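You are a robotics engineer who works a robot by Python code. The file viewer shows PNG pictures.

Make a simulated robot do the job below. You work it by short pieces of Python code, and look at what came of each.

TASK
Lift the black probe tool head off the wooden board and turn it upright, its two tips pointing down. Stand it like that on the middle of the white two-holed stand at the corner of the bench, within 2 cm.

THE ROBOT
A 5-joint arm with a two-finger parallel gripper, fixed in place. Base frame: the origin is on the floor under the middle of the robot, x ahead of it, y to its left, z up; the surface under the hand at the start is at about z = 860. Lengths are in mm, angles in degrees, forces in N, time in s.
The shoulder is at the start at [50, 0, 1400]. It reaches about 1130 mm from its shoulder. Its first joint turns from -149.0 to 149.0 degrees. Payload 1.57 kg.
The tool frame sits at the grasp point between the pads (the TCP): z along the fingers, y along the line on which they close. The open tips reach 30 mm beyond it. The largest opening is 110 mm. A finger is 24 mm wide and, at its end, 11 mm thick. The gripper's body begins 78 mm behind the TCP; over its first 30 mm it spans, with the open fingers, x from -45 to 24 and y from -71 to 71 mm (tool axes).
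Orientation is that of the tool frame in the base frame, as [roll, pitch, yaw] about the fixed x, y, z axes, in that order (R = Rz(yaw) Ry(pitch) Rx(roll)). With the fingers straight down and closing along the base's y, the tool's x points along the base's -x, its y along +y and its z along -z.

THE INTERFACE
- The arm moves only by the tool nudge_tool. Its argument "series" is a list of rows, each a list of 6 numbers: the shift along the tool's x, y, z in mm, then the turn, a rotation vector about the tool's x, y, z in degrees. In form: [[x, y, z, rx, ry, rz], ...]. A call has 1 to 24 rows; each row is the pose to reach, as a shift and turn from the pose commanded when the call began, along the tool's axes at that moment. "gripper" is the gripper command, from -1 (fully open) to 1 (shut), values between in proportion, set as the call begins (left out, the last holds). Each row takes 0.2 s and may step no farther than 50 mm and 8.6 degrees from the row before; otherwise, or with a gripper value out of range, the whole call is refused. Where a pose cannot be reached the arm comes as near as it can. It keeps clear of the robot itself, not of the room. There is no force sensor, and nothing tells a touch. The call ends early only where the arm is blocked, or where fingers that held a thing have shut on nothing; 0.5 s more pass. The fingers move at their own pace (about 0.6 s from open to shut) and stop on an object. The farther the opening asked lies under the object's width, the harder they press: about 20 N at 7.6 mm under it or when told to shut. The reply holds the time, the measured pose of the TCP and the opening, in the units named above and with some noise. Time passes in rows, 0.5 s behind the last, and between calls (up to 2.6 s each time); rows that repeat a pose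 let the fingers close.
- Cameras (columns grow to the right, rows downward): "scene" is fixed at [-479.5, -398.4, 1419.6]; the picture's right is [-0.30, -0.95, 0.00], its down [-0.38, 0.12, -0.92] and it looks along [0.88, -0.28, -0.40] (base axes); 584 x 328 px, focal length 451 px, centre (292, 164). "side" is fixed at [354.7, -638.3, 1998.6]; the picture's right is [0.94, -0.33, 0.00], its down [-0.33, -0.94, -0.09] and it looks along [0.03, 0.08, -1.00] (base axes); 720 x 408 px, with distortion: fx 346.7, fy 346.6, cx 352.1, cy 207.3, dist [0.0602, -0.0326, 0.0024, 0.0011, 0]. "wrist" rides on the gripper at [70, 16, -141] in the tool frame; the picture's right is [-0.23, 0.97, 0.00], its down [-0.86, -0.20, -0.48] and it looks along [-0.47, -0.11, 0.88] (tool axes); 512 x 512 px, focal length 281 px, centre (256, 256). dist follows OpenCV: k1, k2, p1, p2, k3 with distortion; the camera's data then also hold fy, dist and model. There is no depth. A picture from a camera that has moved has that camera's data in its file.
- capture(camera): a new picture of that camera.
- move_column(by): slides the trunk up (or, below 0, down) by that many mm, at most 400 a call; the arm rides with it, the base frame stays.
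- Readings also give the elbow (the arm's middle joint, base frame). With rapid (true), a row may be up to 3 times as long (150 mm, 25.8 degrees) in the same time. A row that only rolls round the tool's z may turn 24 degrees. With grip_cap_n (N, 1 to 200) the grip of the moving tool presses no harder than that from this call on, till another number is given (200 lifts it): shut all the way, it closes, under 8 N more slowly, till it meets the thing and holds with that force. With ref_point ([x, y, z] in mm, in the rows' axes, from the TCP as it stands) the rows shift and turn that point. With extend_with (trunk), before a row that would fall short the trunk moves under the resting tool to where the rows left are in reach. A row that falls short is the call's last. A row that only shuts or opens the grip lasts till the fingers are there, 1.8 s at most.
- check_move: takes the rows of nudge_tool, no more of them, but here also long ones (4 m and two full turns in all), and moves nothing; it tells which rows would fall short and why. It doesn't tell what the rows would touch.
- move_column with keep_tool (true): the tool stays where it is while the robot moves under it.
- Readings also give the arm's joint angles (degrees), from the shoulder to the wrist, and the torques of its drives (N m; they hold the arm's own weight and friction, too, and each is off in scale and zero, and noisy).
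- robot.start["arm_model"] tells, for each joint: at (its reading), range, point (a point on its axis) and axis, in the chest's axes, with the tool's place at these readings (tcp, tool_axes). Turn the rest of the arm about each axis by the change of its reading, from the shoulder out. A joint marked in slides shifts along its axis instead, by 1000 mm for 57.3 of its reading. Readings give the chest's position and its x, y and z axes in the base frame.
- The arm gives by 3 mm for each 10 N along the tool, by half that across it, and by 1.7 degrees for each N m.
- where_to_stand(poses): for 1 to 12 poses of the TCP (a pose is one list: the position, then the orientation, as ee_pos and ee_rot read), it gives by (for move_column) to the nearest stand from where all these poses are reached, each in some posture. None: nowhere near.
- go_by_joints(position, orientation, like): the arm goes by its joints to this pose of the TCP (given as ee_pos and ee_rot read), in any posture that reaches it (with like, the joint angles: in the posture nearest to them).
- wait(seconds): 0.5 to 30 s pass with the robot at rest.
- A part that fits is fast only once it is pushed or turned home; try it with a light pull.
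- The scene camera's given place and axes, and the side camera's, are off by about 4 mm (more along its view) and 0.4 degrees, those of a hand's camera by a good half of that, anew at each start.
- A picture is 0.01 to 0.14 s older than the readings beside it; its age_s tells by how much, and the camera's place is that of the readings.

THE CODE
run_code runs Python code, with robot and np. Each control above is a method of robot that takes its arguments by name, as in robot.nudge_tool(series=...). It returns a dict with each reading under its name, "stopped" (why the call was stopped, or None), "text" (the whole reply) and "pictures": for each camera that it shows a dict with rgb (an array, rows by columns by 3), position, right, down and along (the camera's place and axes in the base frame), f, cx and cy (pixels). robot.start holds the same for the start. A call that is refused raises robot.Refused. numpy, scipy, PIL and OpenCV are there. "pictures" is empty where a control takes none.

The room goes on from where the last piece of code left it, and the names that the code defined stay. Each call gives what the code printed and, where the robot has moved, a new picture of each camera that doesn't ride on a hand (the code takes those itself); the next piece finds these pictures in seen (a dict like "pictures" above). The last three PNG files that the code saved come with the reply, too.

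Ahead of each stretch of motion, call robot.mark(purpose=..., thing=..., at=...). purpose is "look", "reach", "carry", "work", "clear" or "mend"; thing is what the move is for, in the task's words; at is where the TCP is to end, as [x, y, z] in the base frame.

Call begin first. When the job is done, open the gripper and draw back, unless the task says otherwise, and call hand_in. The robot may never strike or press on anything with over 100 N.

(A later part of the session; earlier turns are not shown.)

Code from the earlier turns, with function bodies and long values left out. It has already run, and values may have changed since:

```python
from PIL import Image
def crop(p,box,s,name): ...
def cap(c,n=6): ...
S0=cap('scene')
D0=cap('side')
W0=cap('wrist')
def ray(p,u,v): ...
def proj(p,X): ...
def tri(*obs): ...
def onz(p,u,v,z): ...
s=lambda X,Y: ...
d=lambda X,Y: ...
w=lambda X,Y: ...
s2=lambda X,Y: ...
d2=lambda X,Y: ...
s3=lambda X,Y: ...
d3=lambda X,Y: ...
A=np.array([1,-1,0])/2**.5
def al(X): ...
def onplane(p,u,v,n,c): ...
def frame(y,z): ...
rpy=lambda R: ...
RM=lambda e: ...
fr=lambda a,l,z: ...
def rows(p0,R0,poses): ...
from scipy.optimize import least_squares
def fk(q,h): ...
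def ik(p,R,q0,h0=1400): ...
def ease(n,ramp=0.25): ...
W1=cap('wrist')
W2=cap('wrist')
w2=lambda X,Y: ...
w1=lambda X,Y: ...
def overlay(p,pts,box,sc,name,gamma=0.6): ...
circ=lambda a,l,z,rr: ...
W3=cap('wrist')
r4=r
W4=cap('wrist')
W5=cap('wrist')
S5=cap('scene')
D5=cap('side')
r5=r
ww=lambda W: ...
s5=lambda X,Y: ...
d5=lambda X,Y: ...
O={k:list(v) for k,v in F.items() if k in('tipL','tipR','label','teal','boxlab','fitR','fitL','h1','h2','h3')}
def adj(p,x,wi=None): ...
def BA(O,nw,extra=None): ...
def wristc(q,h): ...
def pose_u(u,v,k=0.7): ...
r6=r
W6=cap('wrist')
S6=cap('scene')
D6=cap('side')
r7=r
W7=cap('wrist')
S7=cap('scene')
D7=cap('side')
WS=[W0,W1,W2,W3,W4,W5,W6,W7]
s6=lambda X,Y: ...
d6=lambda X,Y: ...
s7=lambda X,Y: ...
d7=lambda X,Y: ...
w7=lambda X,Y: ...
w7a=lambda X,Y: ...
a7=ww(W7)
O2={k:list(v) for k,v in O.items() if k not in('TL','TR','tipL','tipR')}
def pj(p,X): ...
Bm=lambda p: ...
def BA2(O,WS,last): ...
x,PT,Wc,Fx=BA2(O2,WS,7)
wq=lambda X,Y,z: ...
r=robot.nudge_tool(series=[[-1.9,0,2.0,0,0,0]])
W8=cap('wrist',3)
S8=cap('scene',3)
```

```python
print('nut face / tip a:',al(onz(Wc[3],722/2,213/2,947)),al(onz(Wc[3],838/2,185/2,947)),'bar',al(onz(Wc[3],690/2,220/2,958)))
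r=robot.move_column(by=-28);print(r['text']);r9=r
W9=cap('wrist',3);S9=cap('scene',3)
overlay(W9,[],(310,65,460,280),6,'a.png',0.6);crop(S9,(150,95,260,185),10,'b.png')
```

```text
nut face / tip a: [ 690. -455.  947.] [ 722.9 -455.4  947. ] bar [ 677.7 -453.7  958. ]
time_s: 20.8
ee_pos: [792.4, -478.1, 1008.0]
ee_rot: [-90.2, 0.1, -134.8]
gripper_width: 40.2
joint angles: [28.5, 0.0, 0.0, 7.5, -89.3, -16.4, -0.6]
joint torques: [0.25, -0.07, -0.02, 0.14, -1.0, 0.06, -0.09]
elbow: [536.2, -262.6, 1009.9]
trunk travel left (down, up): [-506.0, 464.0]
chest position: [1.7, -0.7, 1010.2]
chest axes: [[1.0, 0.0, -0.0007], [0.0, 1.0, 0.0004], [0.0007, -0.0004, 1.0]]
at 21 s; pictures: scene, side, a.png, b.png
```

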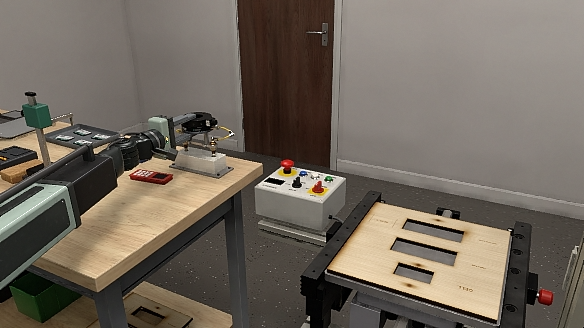

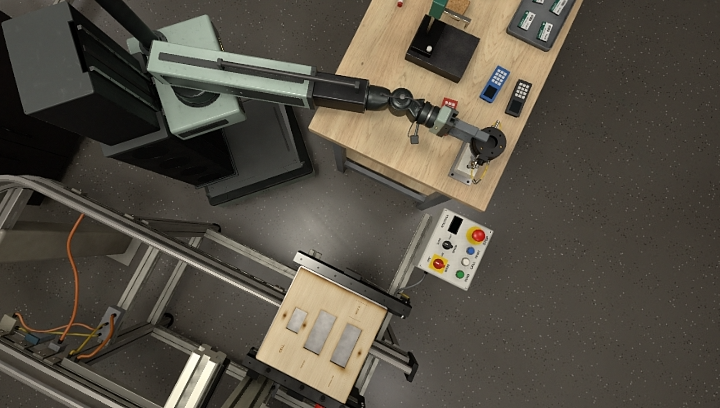

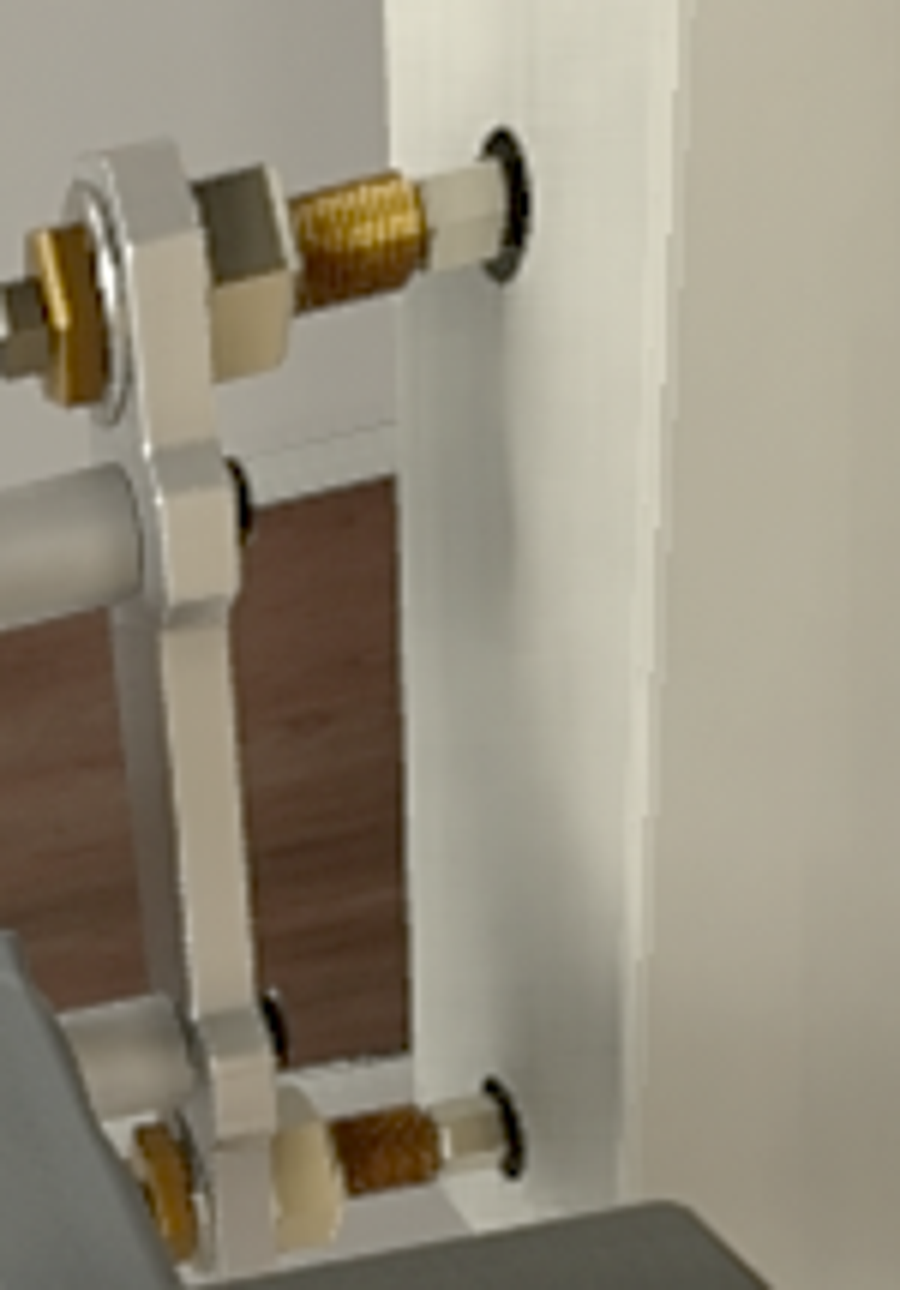

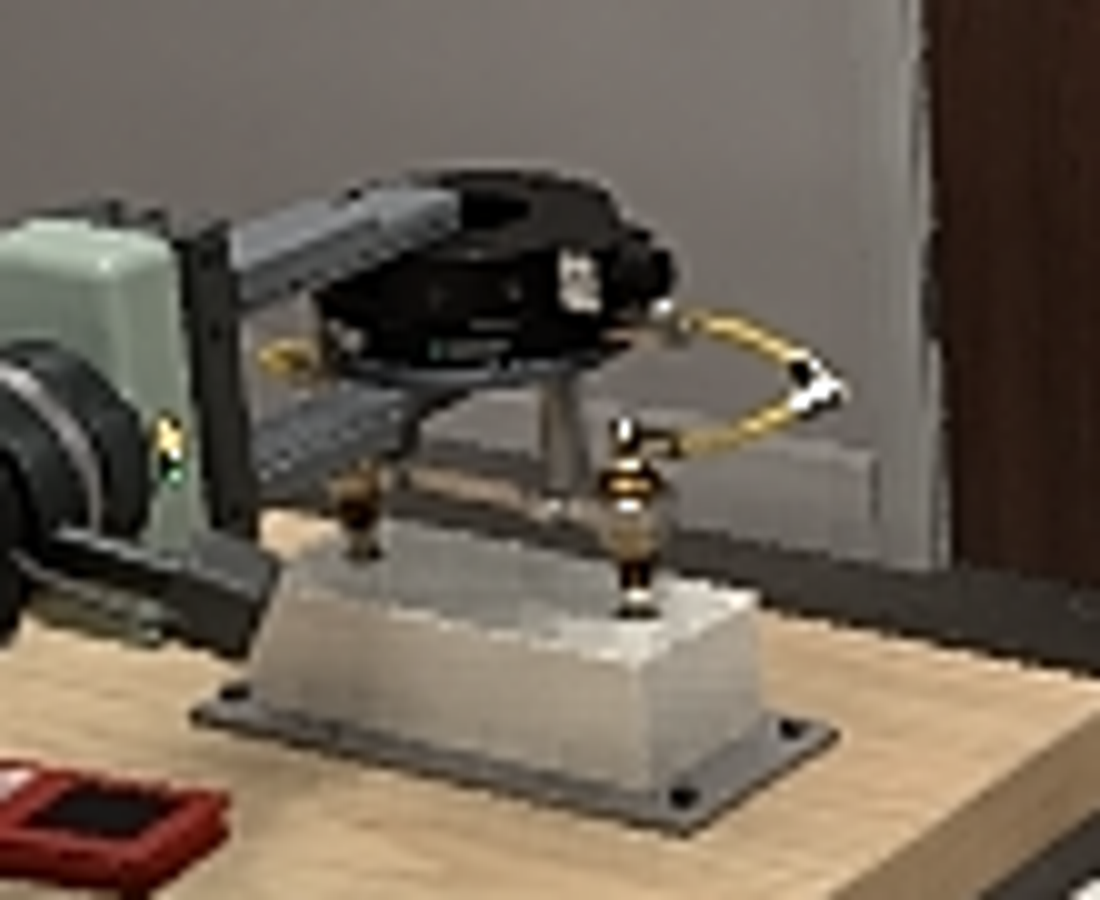

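```python
r=robot.move_column(by=-21);print(r['text']);r10=r
W10=cap('wrist',3);S10=cap('scene',3)
overlay(W10,[],(280,65,440,280),6,'a.png',0.6);crop(S10,(150,95,260,185),10,'b.png')
```

```text
time_s: 21.7
ee_pos: [791.5, -478.2, 988.1]
ee_rot: [-90.4, 0.2, -134.8]
gripper_width: 40.2
joint angles: [28.4, 0.0, 0.0, 7.5, -88.8, -16.4, -1.0]
joint torques: [-0.28, -0.04, -0.02, 0.09, -1.06, -0.02, -0.06]
elbow: [536.7, -263.4, 990.1]
trunk travel left (down, up): [-485.0, 485.0]
chest position: [0.1, 0.5, 989.9]
chest axes: [[1.0, 0.0, -0.0008], [0.0, 1.0, 0.0004], [0.0008, -0.0004, 1.0]]
at 22 s; pictures: scene, side, a.png, b.png
```

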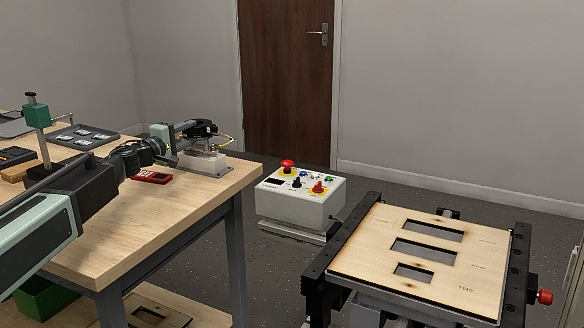

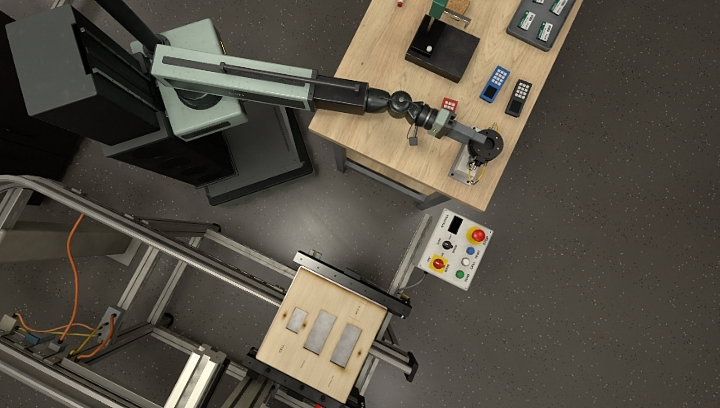

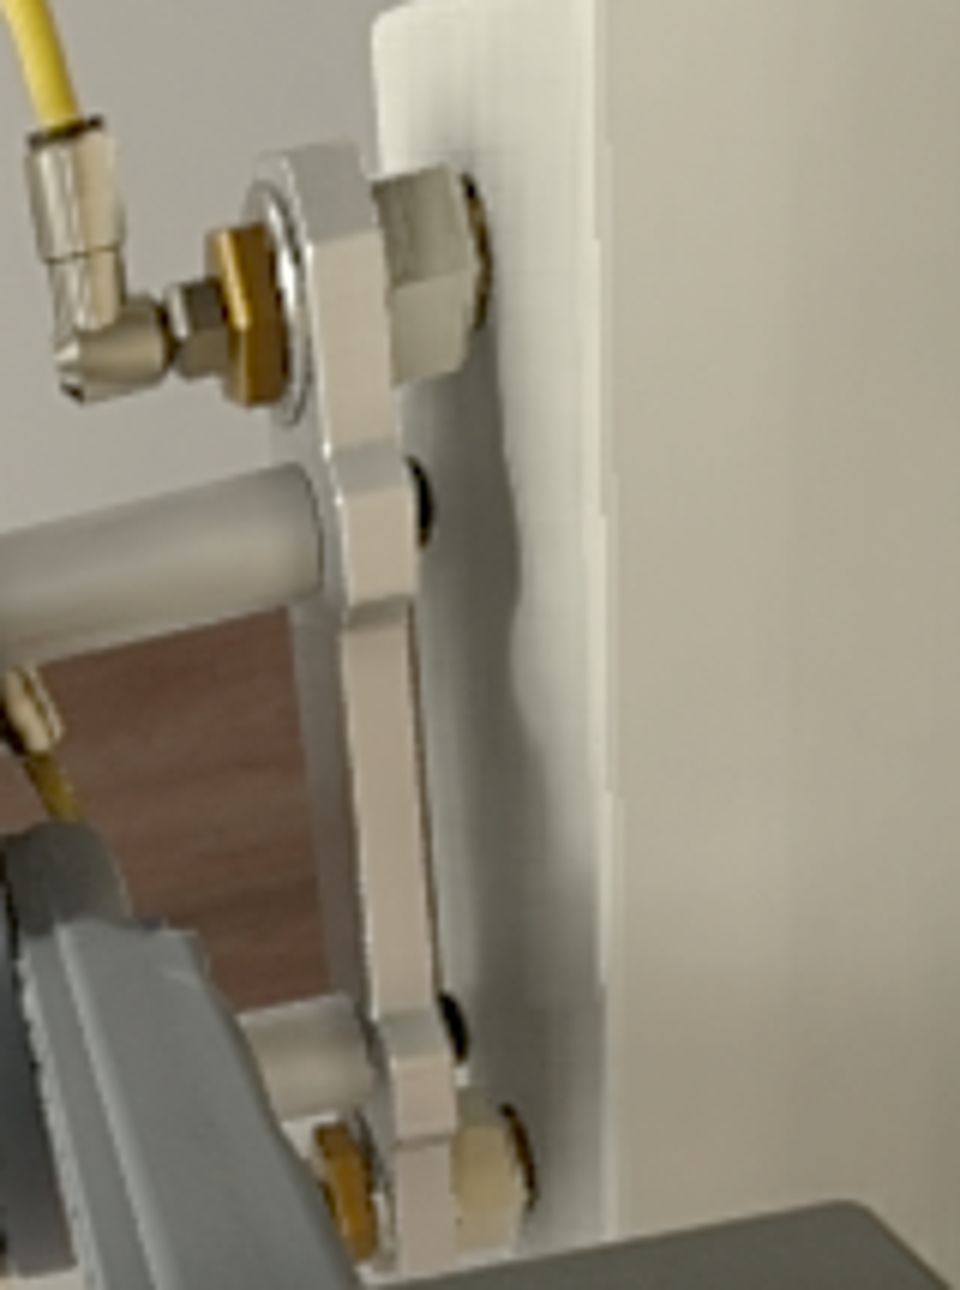

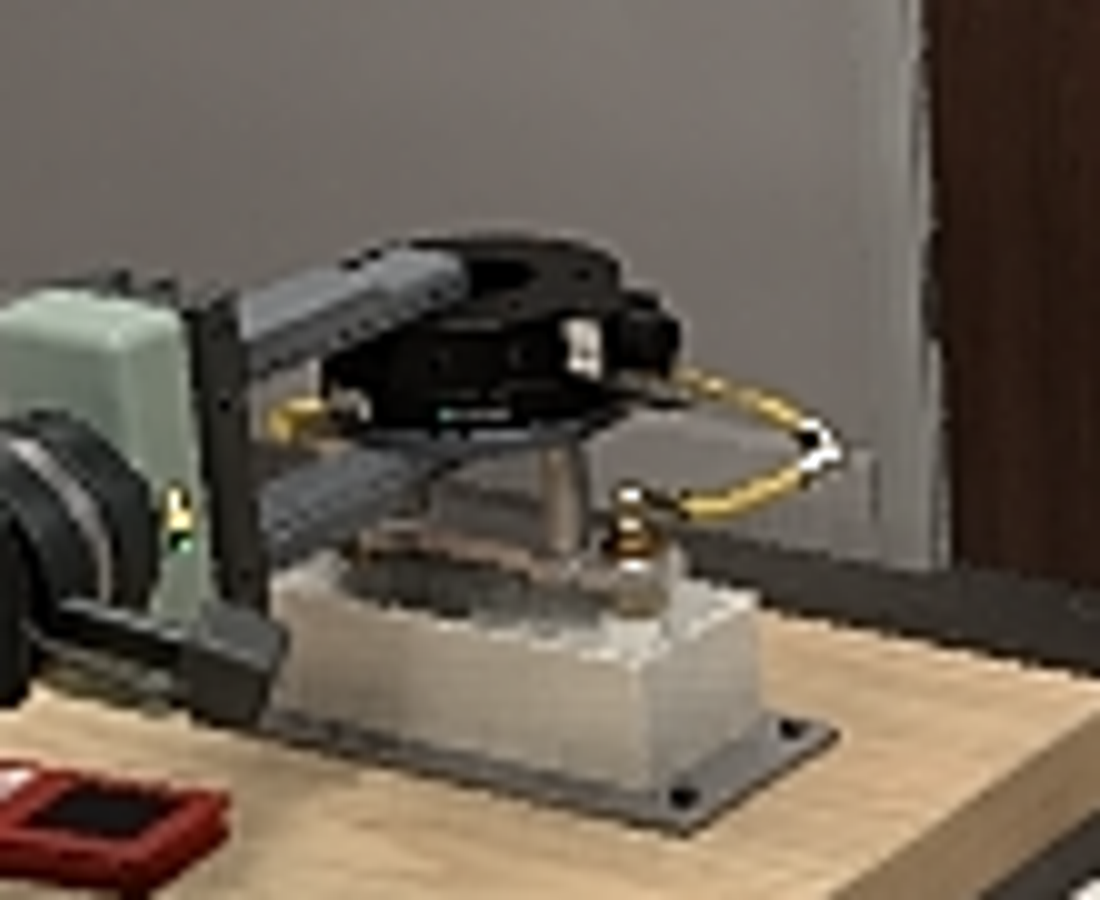

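```python
r=robot.move_column(by=-3);print(r['text']);r11=r
W11=cap('wrist',3);S11=cap('scene',3)
overlay(W11,[],(280,65,440,280),6,'a.png',0.6)
```

```text
time_s: 22.2
ee_pos: [791.6, -477.4, 985.5]
ee_rot: [-90.0, 0.1, -134.9]
gripper_width: 40.2
joint angles: [28.4, 0.0, 0.0, 7.5, -90.0, -16.3, 0.2]
joint torques: [0.47, -0.06, -0.05, -0.31, -0.51, -0.18, 0.08]
elbow: [532.2, -259.4, 988.1]
trunk travel left (down, up): [-482.0, 488.0]
chest position: [0.5, -0.2, 985.9]
chest axes: [[1.0, 0.0, -0.0006], [0.0, 1.0, 0.0003], [0.0006, -0.0003, 1.0]]
at 22 s; pictures: scene, side, a.png
```

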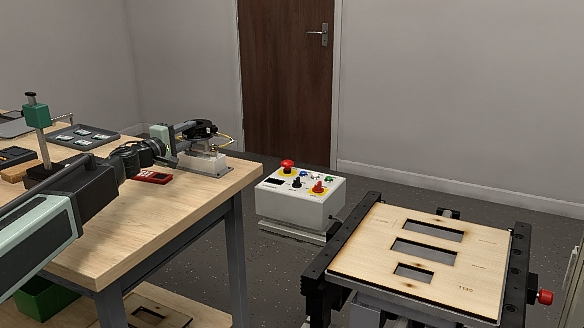

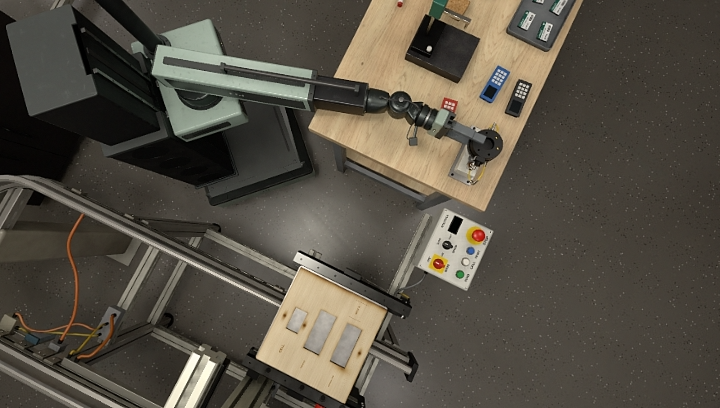

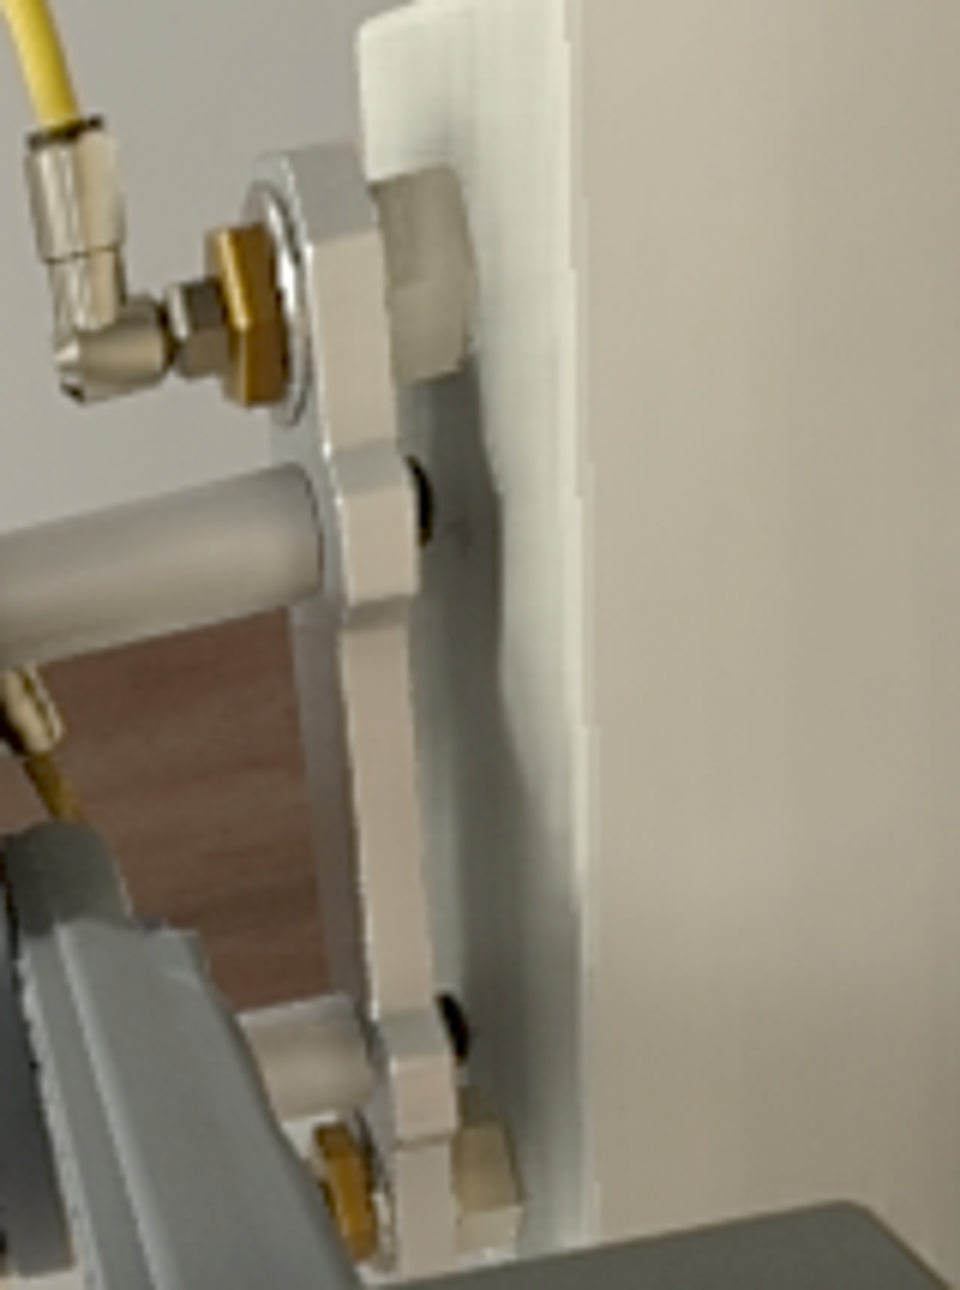

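```python
end=np.array(r11['ee_pos'])-110*A
robot.mark(purpose='clear',thing='black probe tool head',at=[float(v) for v in end])
r=robot.nudge_tool(series=[[0,0,0,0,0,0]],gripper=-0.09);print(r['text'])
W12=cap('wrist',3);S12=cap('scene',3)
crop(W12,(0,0,512,512),2,'a.png');crop(S12,(150,95,260,185),10,'b.png')
print(robot.check_move(series=[[0,0,-z_,0,0,0] for z_ in (10,30,55,85,110)])['text'])
```

```text
time_s: 23.0
ee_pos: [792.0, -477.1, 986.0]
ee_rot: [-90.2, 0.0, -135.2]
gripper_width: 60.3
joint angles: [28.2, 0.0, 0.0, 7.5, -89.7, -17.0, -0.3]
joint torques: [-0.47, -0.06, -0.02, 0.22, -0.47, -0.07, 0.04]
elbow: [536.5, -262.5, 989.5]
joints allow a turn about the tool's z of: [170.0, -170.0]
trunk travel left (down, up): [-482.0, 488.0]
chest position: [-0.0, -0.0, 986.2]
chest axes: [[1.0, 0.0, -0.0001], [0.0, 1.0, 0.0], [0.0001, 0.0, 1.0]]
every row is in reach
at 23 s; pictures: scene, side, a.png, b.png
```

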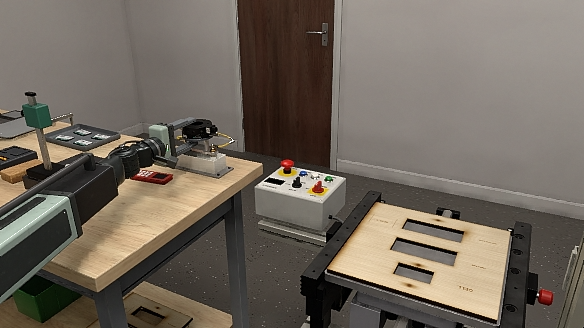

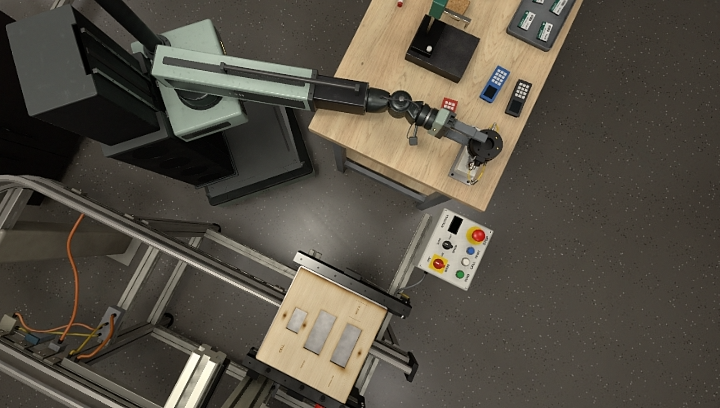

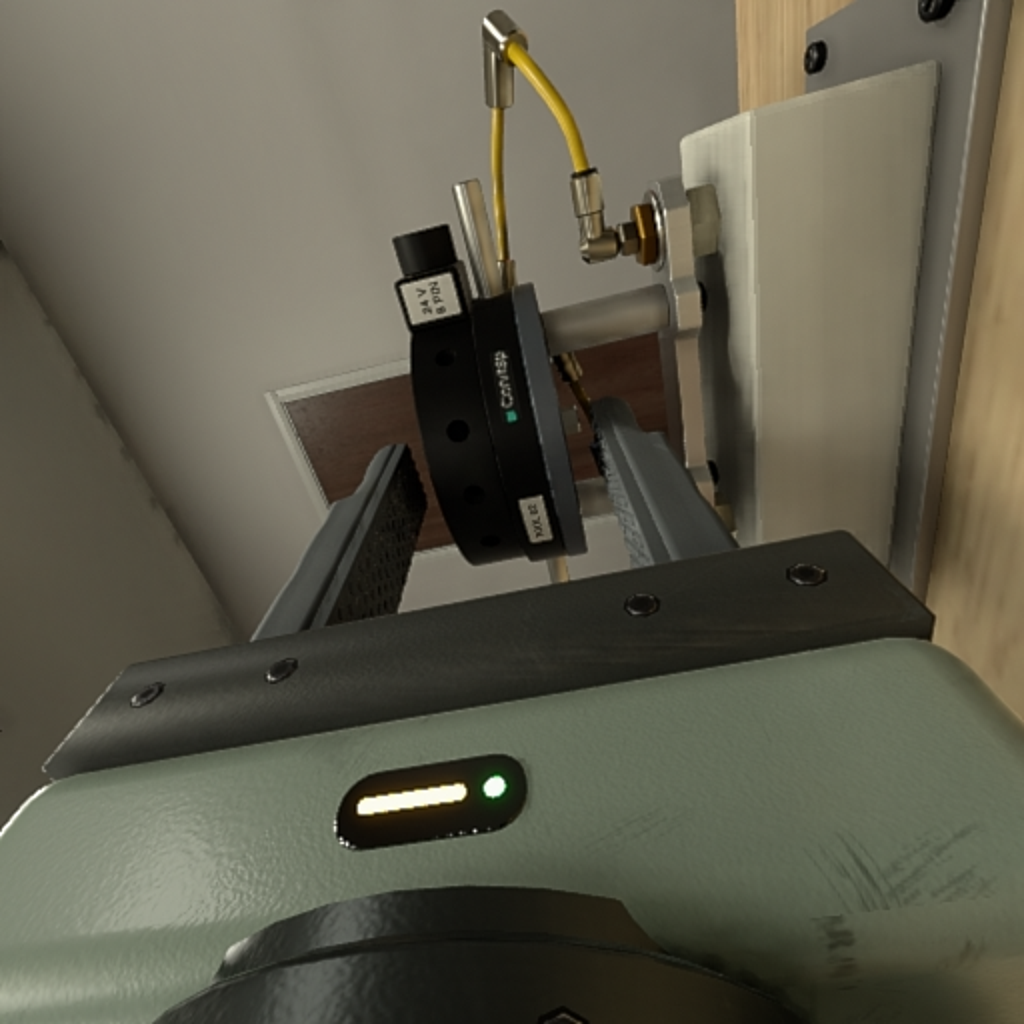

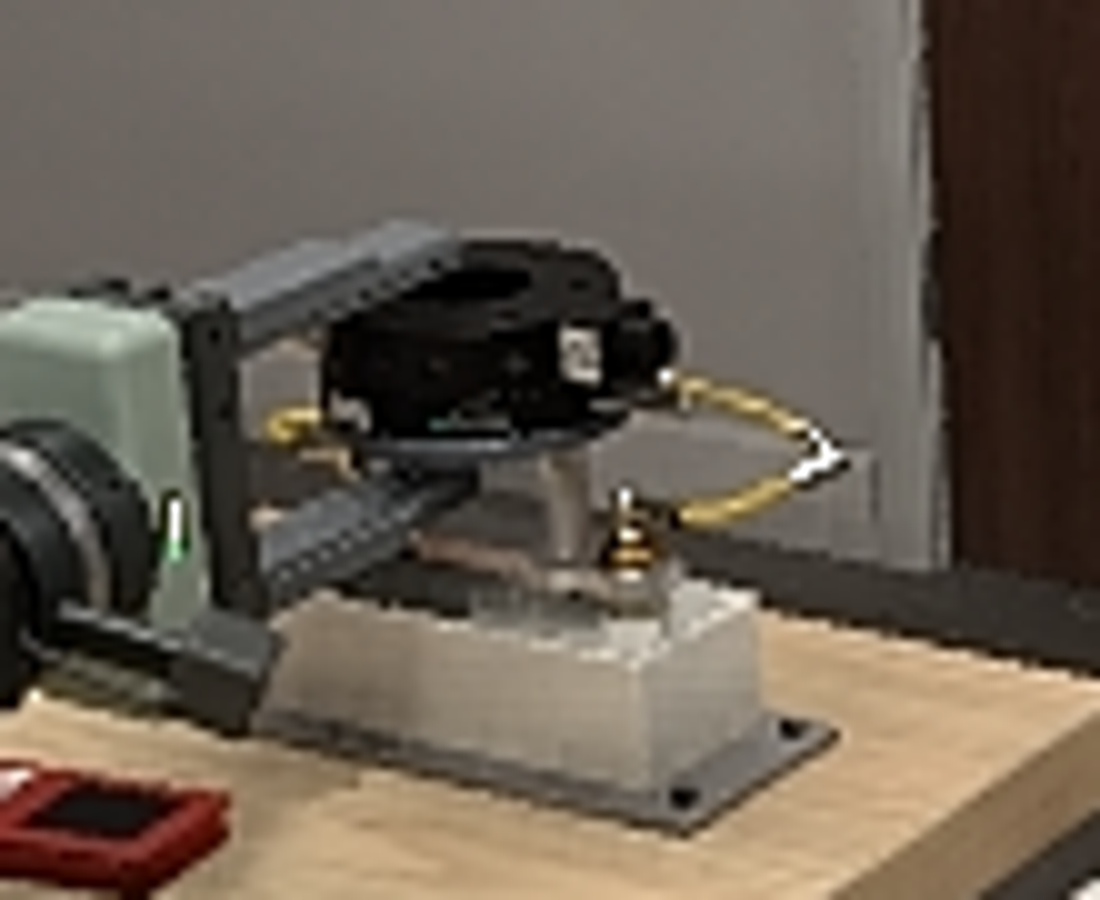

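```python
r=robot.nudge_tool(series=[[0,0,-z_,0,0,0] for z_ in (8,22,40,55)])
r=robot.nudge_tool(series=[[0,0,-z_,0,0,0] for z_ in (18,36,49,55)],gripper=-1);print(r['text'])
W13=cap('wrist',3);S13=cap('scene',3);D13=cap('side',3)
Image.fromarray(W13['rgb']).resize((1024,1024),Image.BICUBIC).rotate(-90).save('a.png');crop(S13,(150,95,260,185),10,'b.png')
D13['n']='d';Dq=adj(D13,x);mid=(PT['H1']+PT['H2'])/2
overlay(Dq,[np.array([mid[0],mid[1],1008.])]+[np.array([mid[0]+20*np.cos(t),mid[1]+20*np.sin(t),1008.]) for t in np.linspace(0,6.28,30)],(440,110,520,195),11,'c.png',0.7)
```

```text
time_s: 25.5
ee_pos: [712.6, -399.8, 987.4]
ee_rot: [-90.2, 0.0, -135.2]
gripper_width: 109.9
joint angles: [25.0, 0.0, 0.0, 1.5, -89.8, -20.2, -0.2]
joint torques: [0.11, -0.08, -0.04, 0.19, -0.44, 0.01, 0.0]
elbow: [455.8, -189.8, 987.3]
joints allow a turn about the tool's z of: [170.0, -170.0]
trunk travel left (down, up): [-482.0, 488.0]
chest position: [-0.0, -0.0, 986.2]
chest axes: [[1.0, 0.0, -0.0001], [0.0, 1.0, 0.0], [0.0001, 0.0, 1.0]]
at 26 s; pictures: scene, side, a.png, b.png, c.png
```

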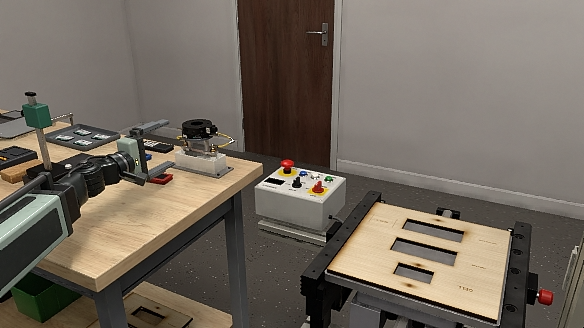

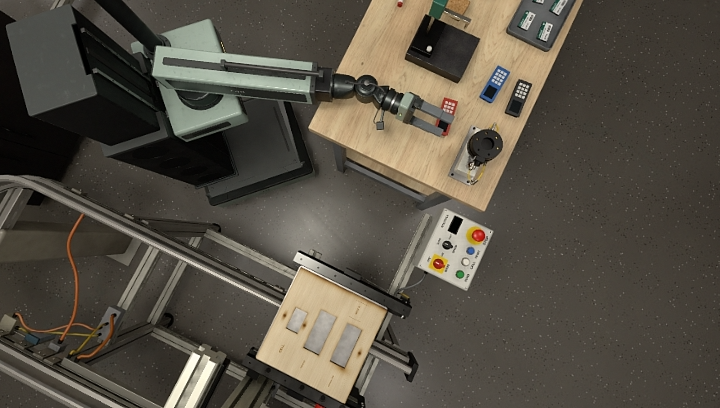

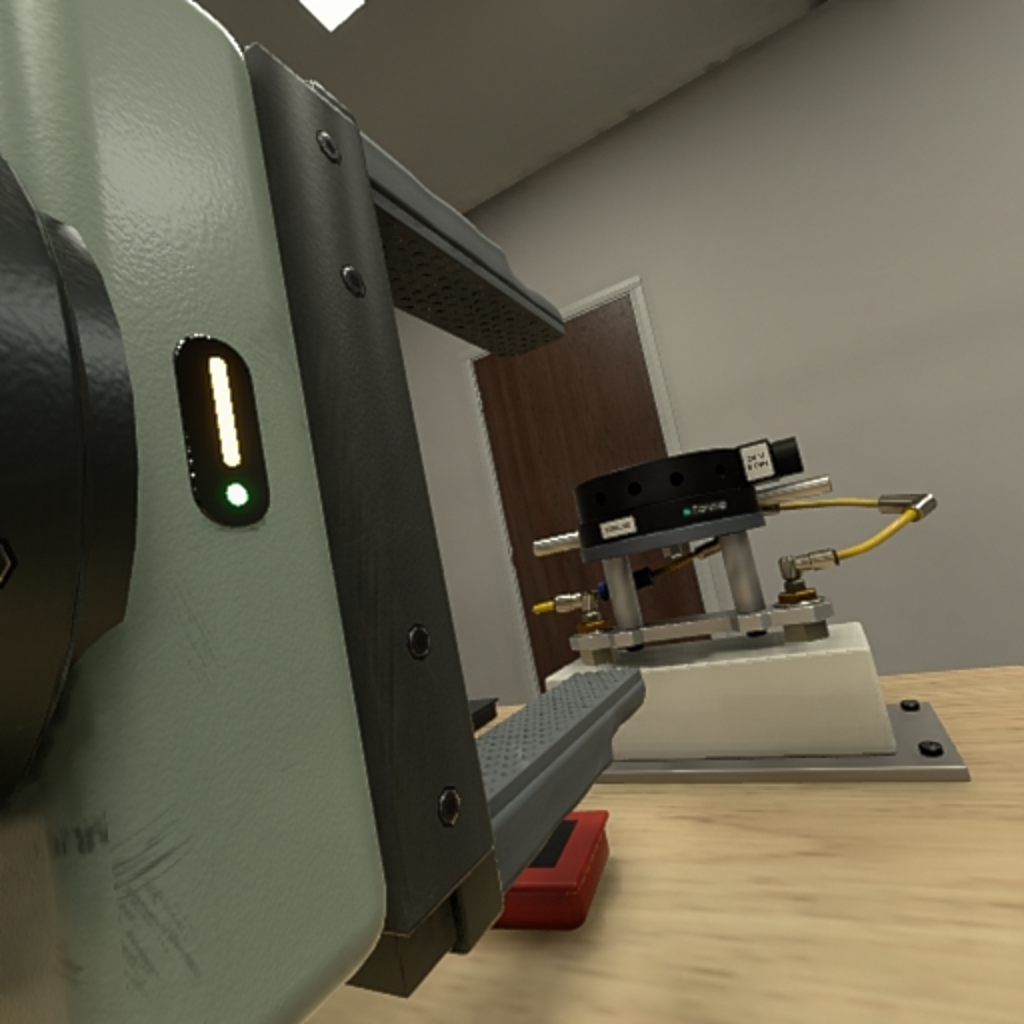

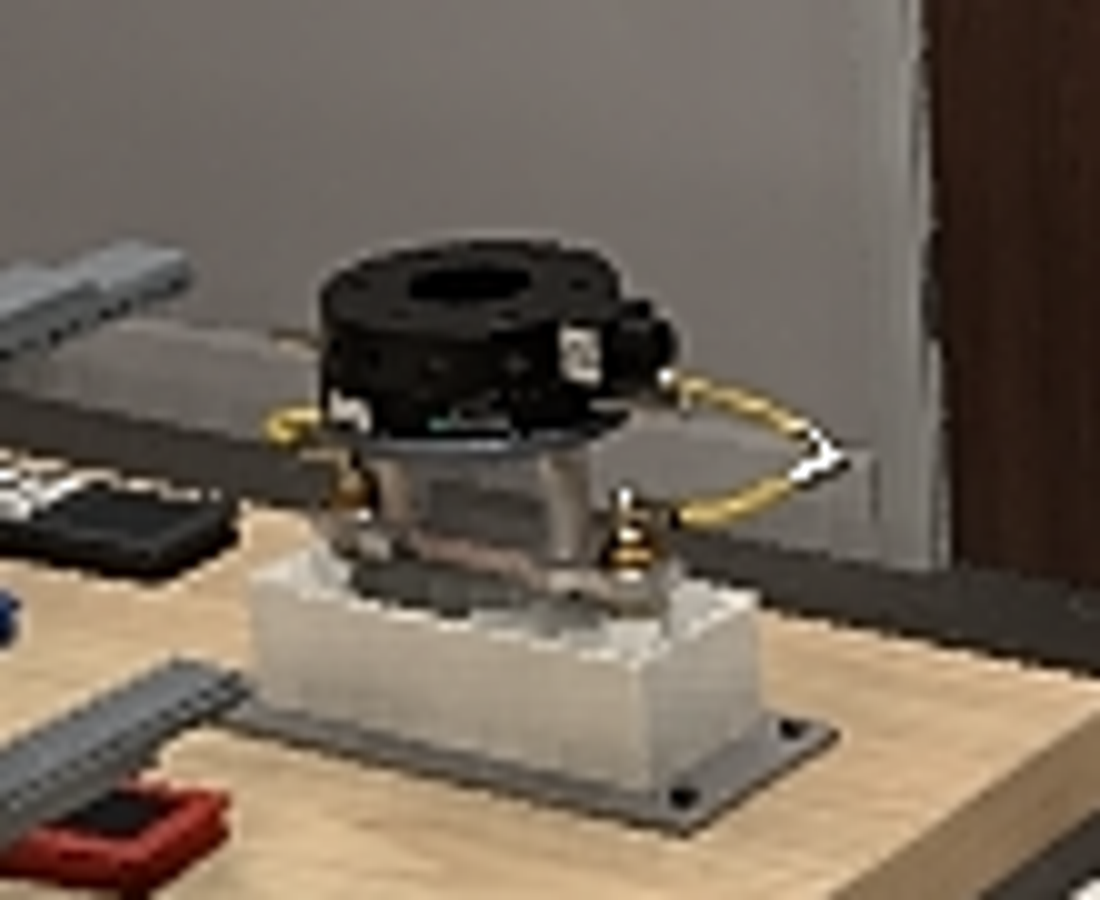

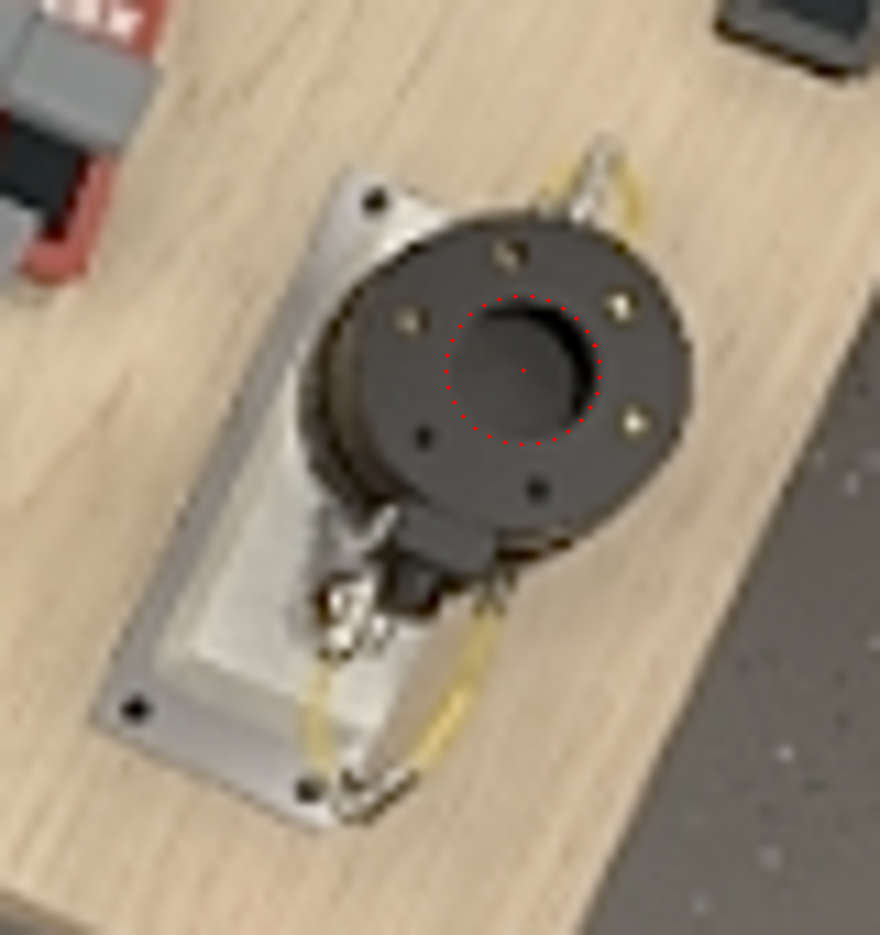

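Request:
hand_in()

```text
Handed in.
```

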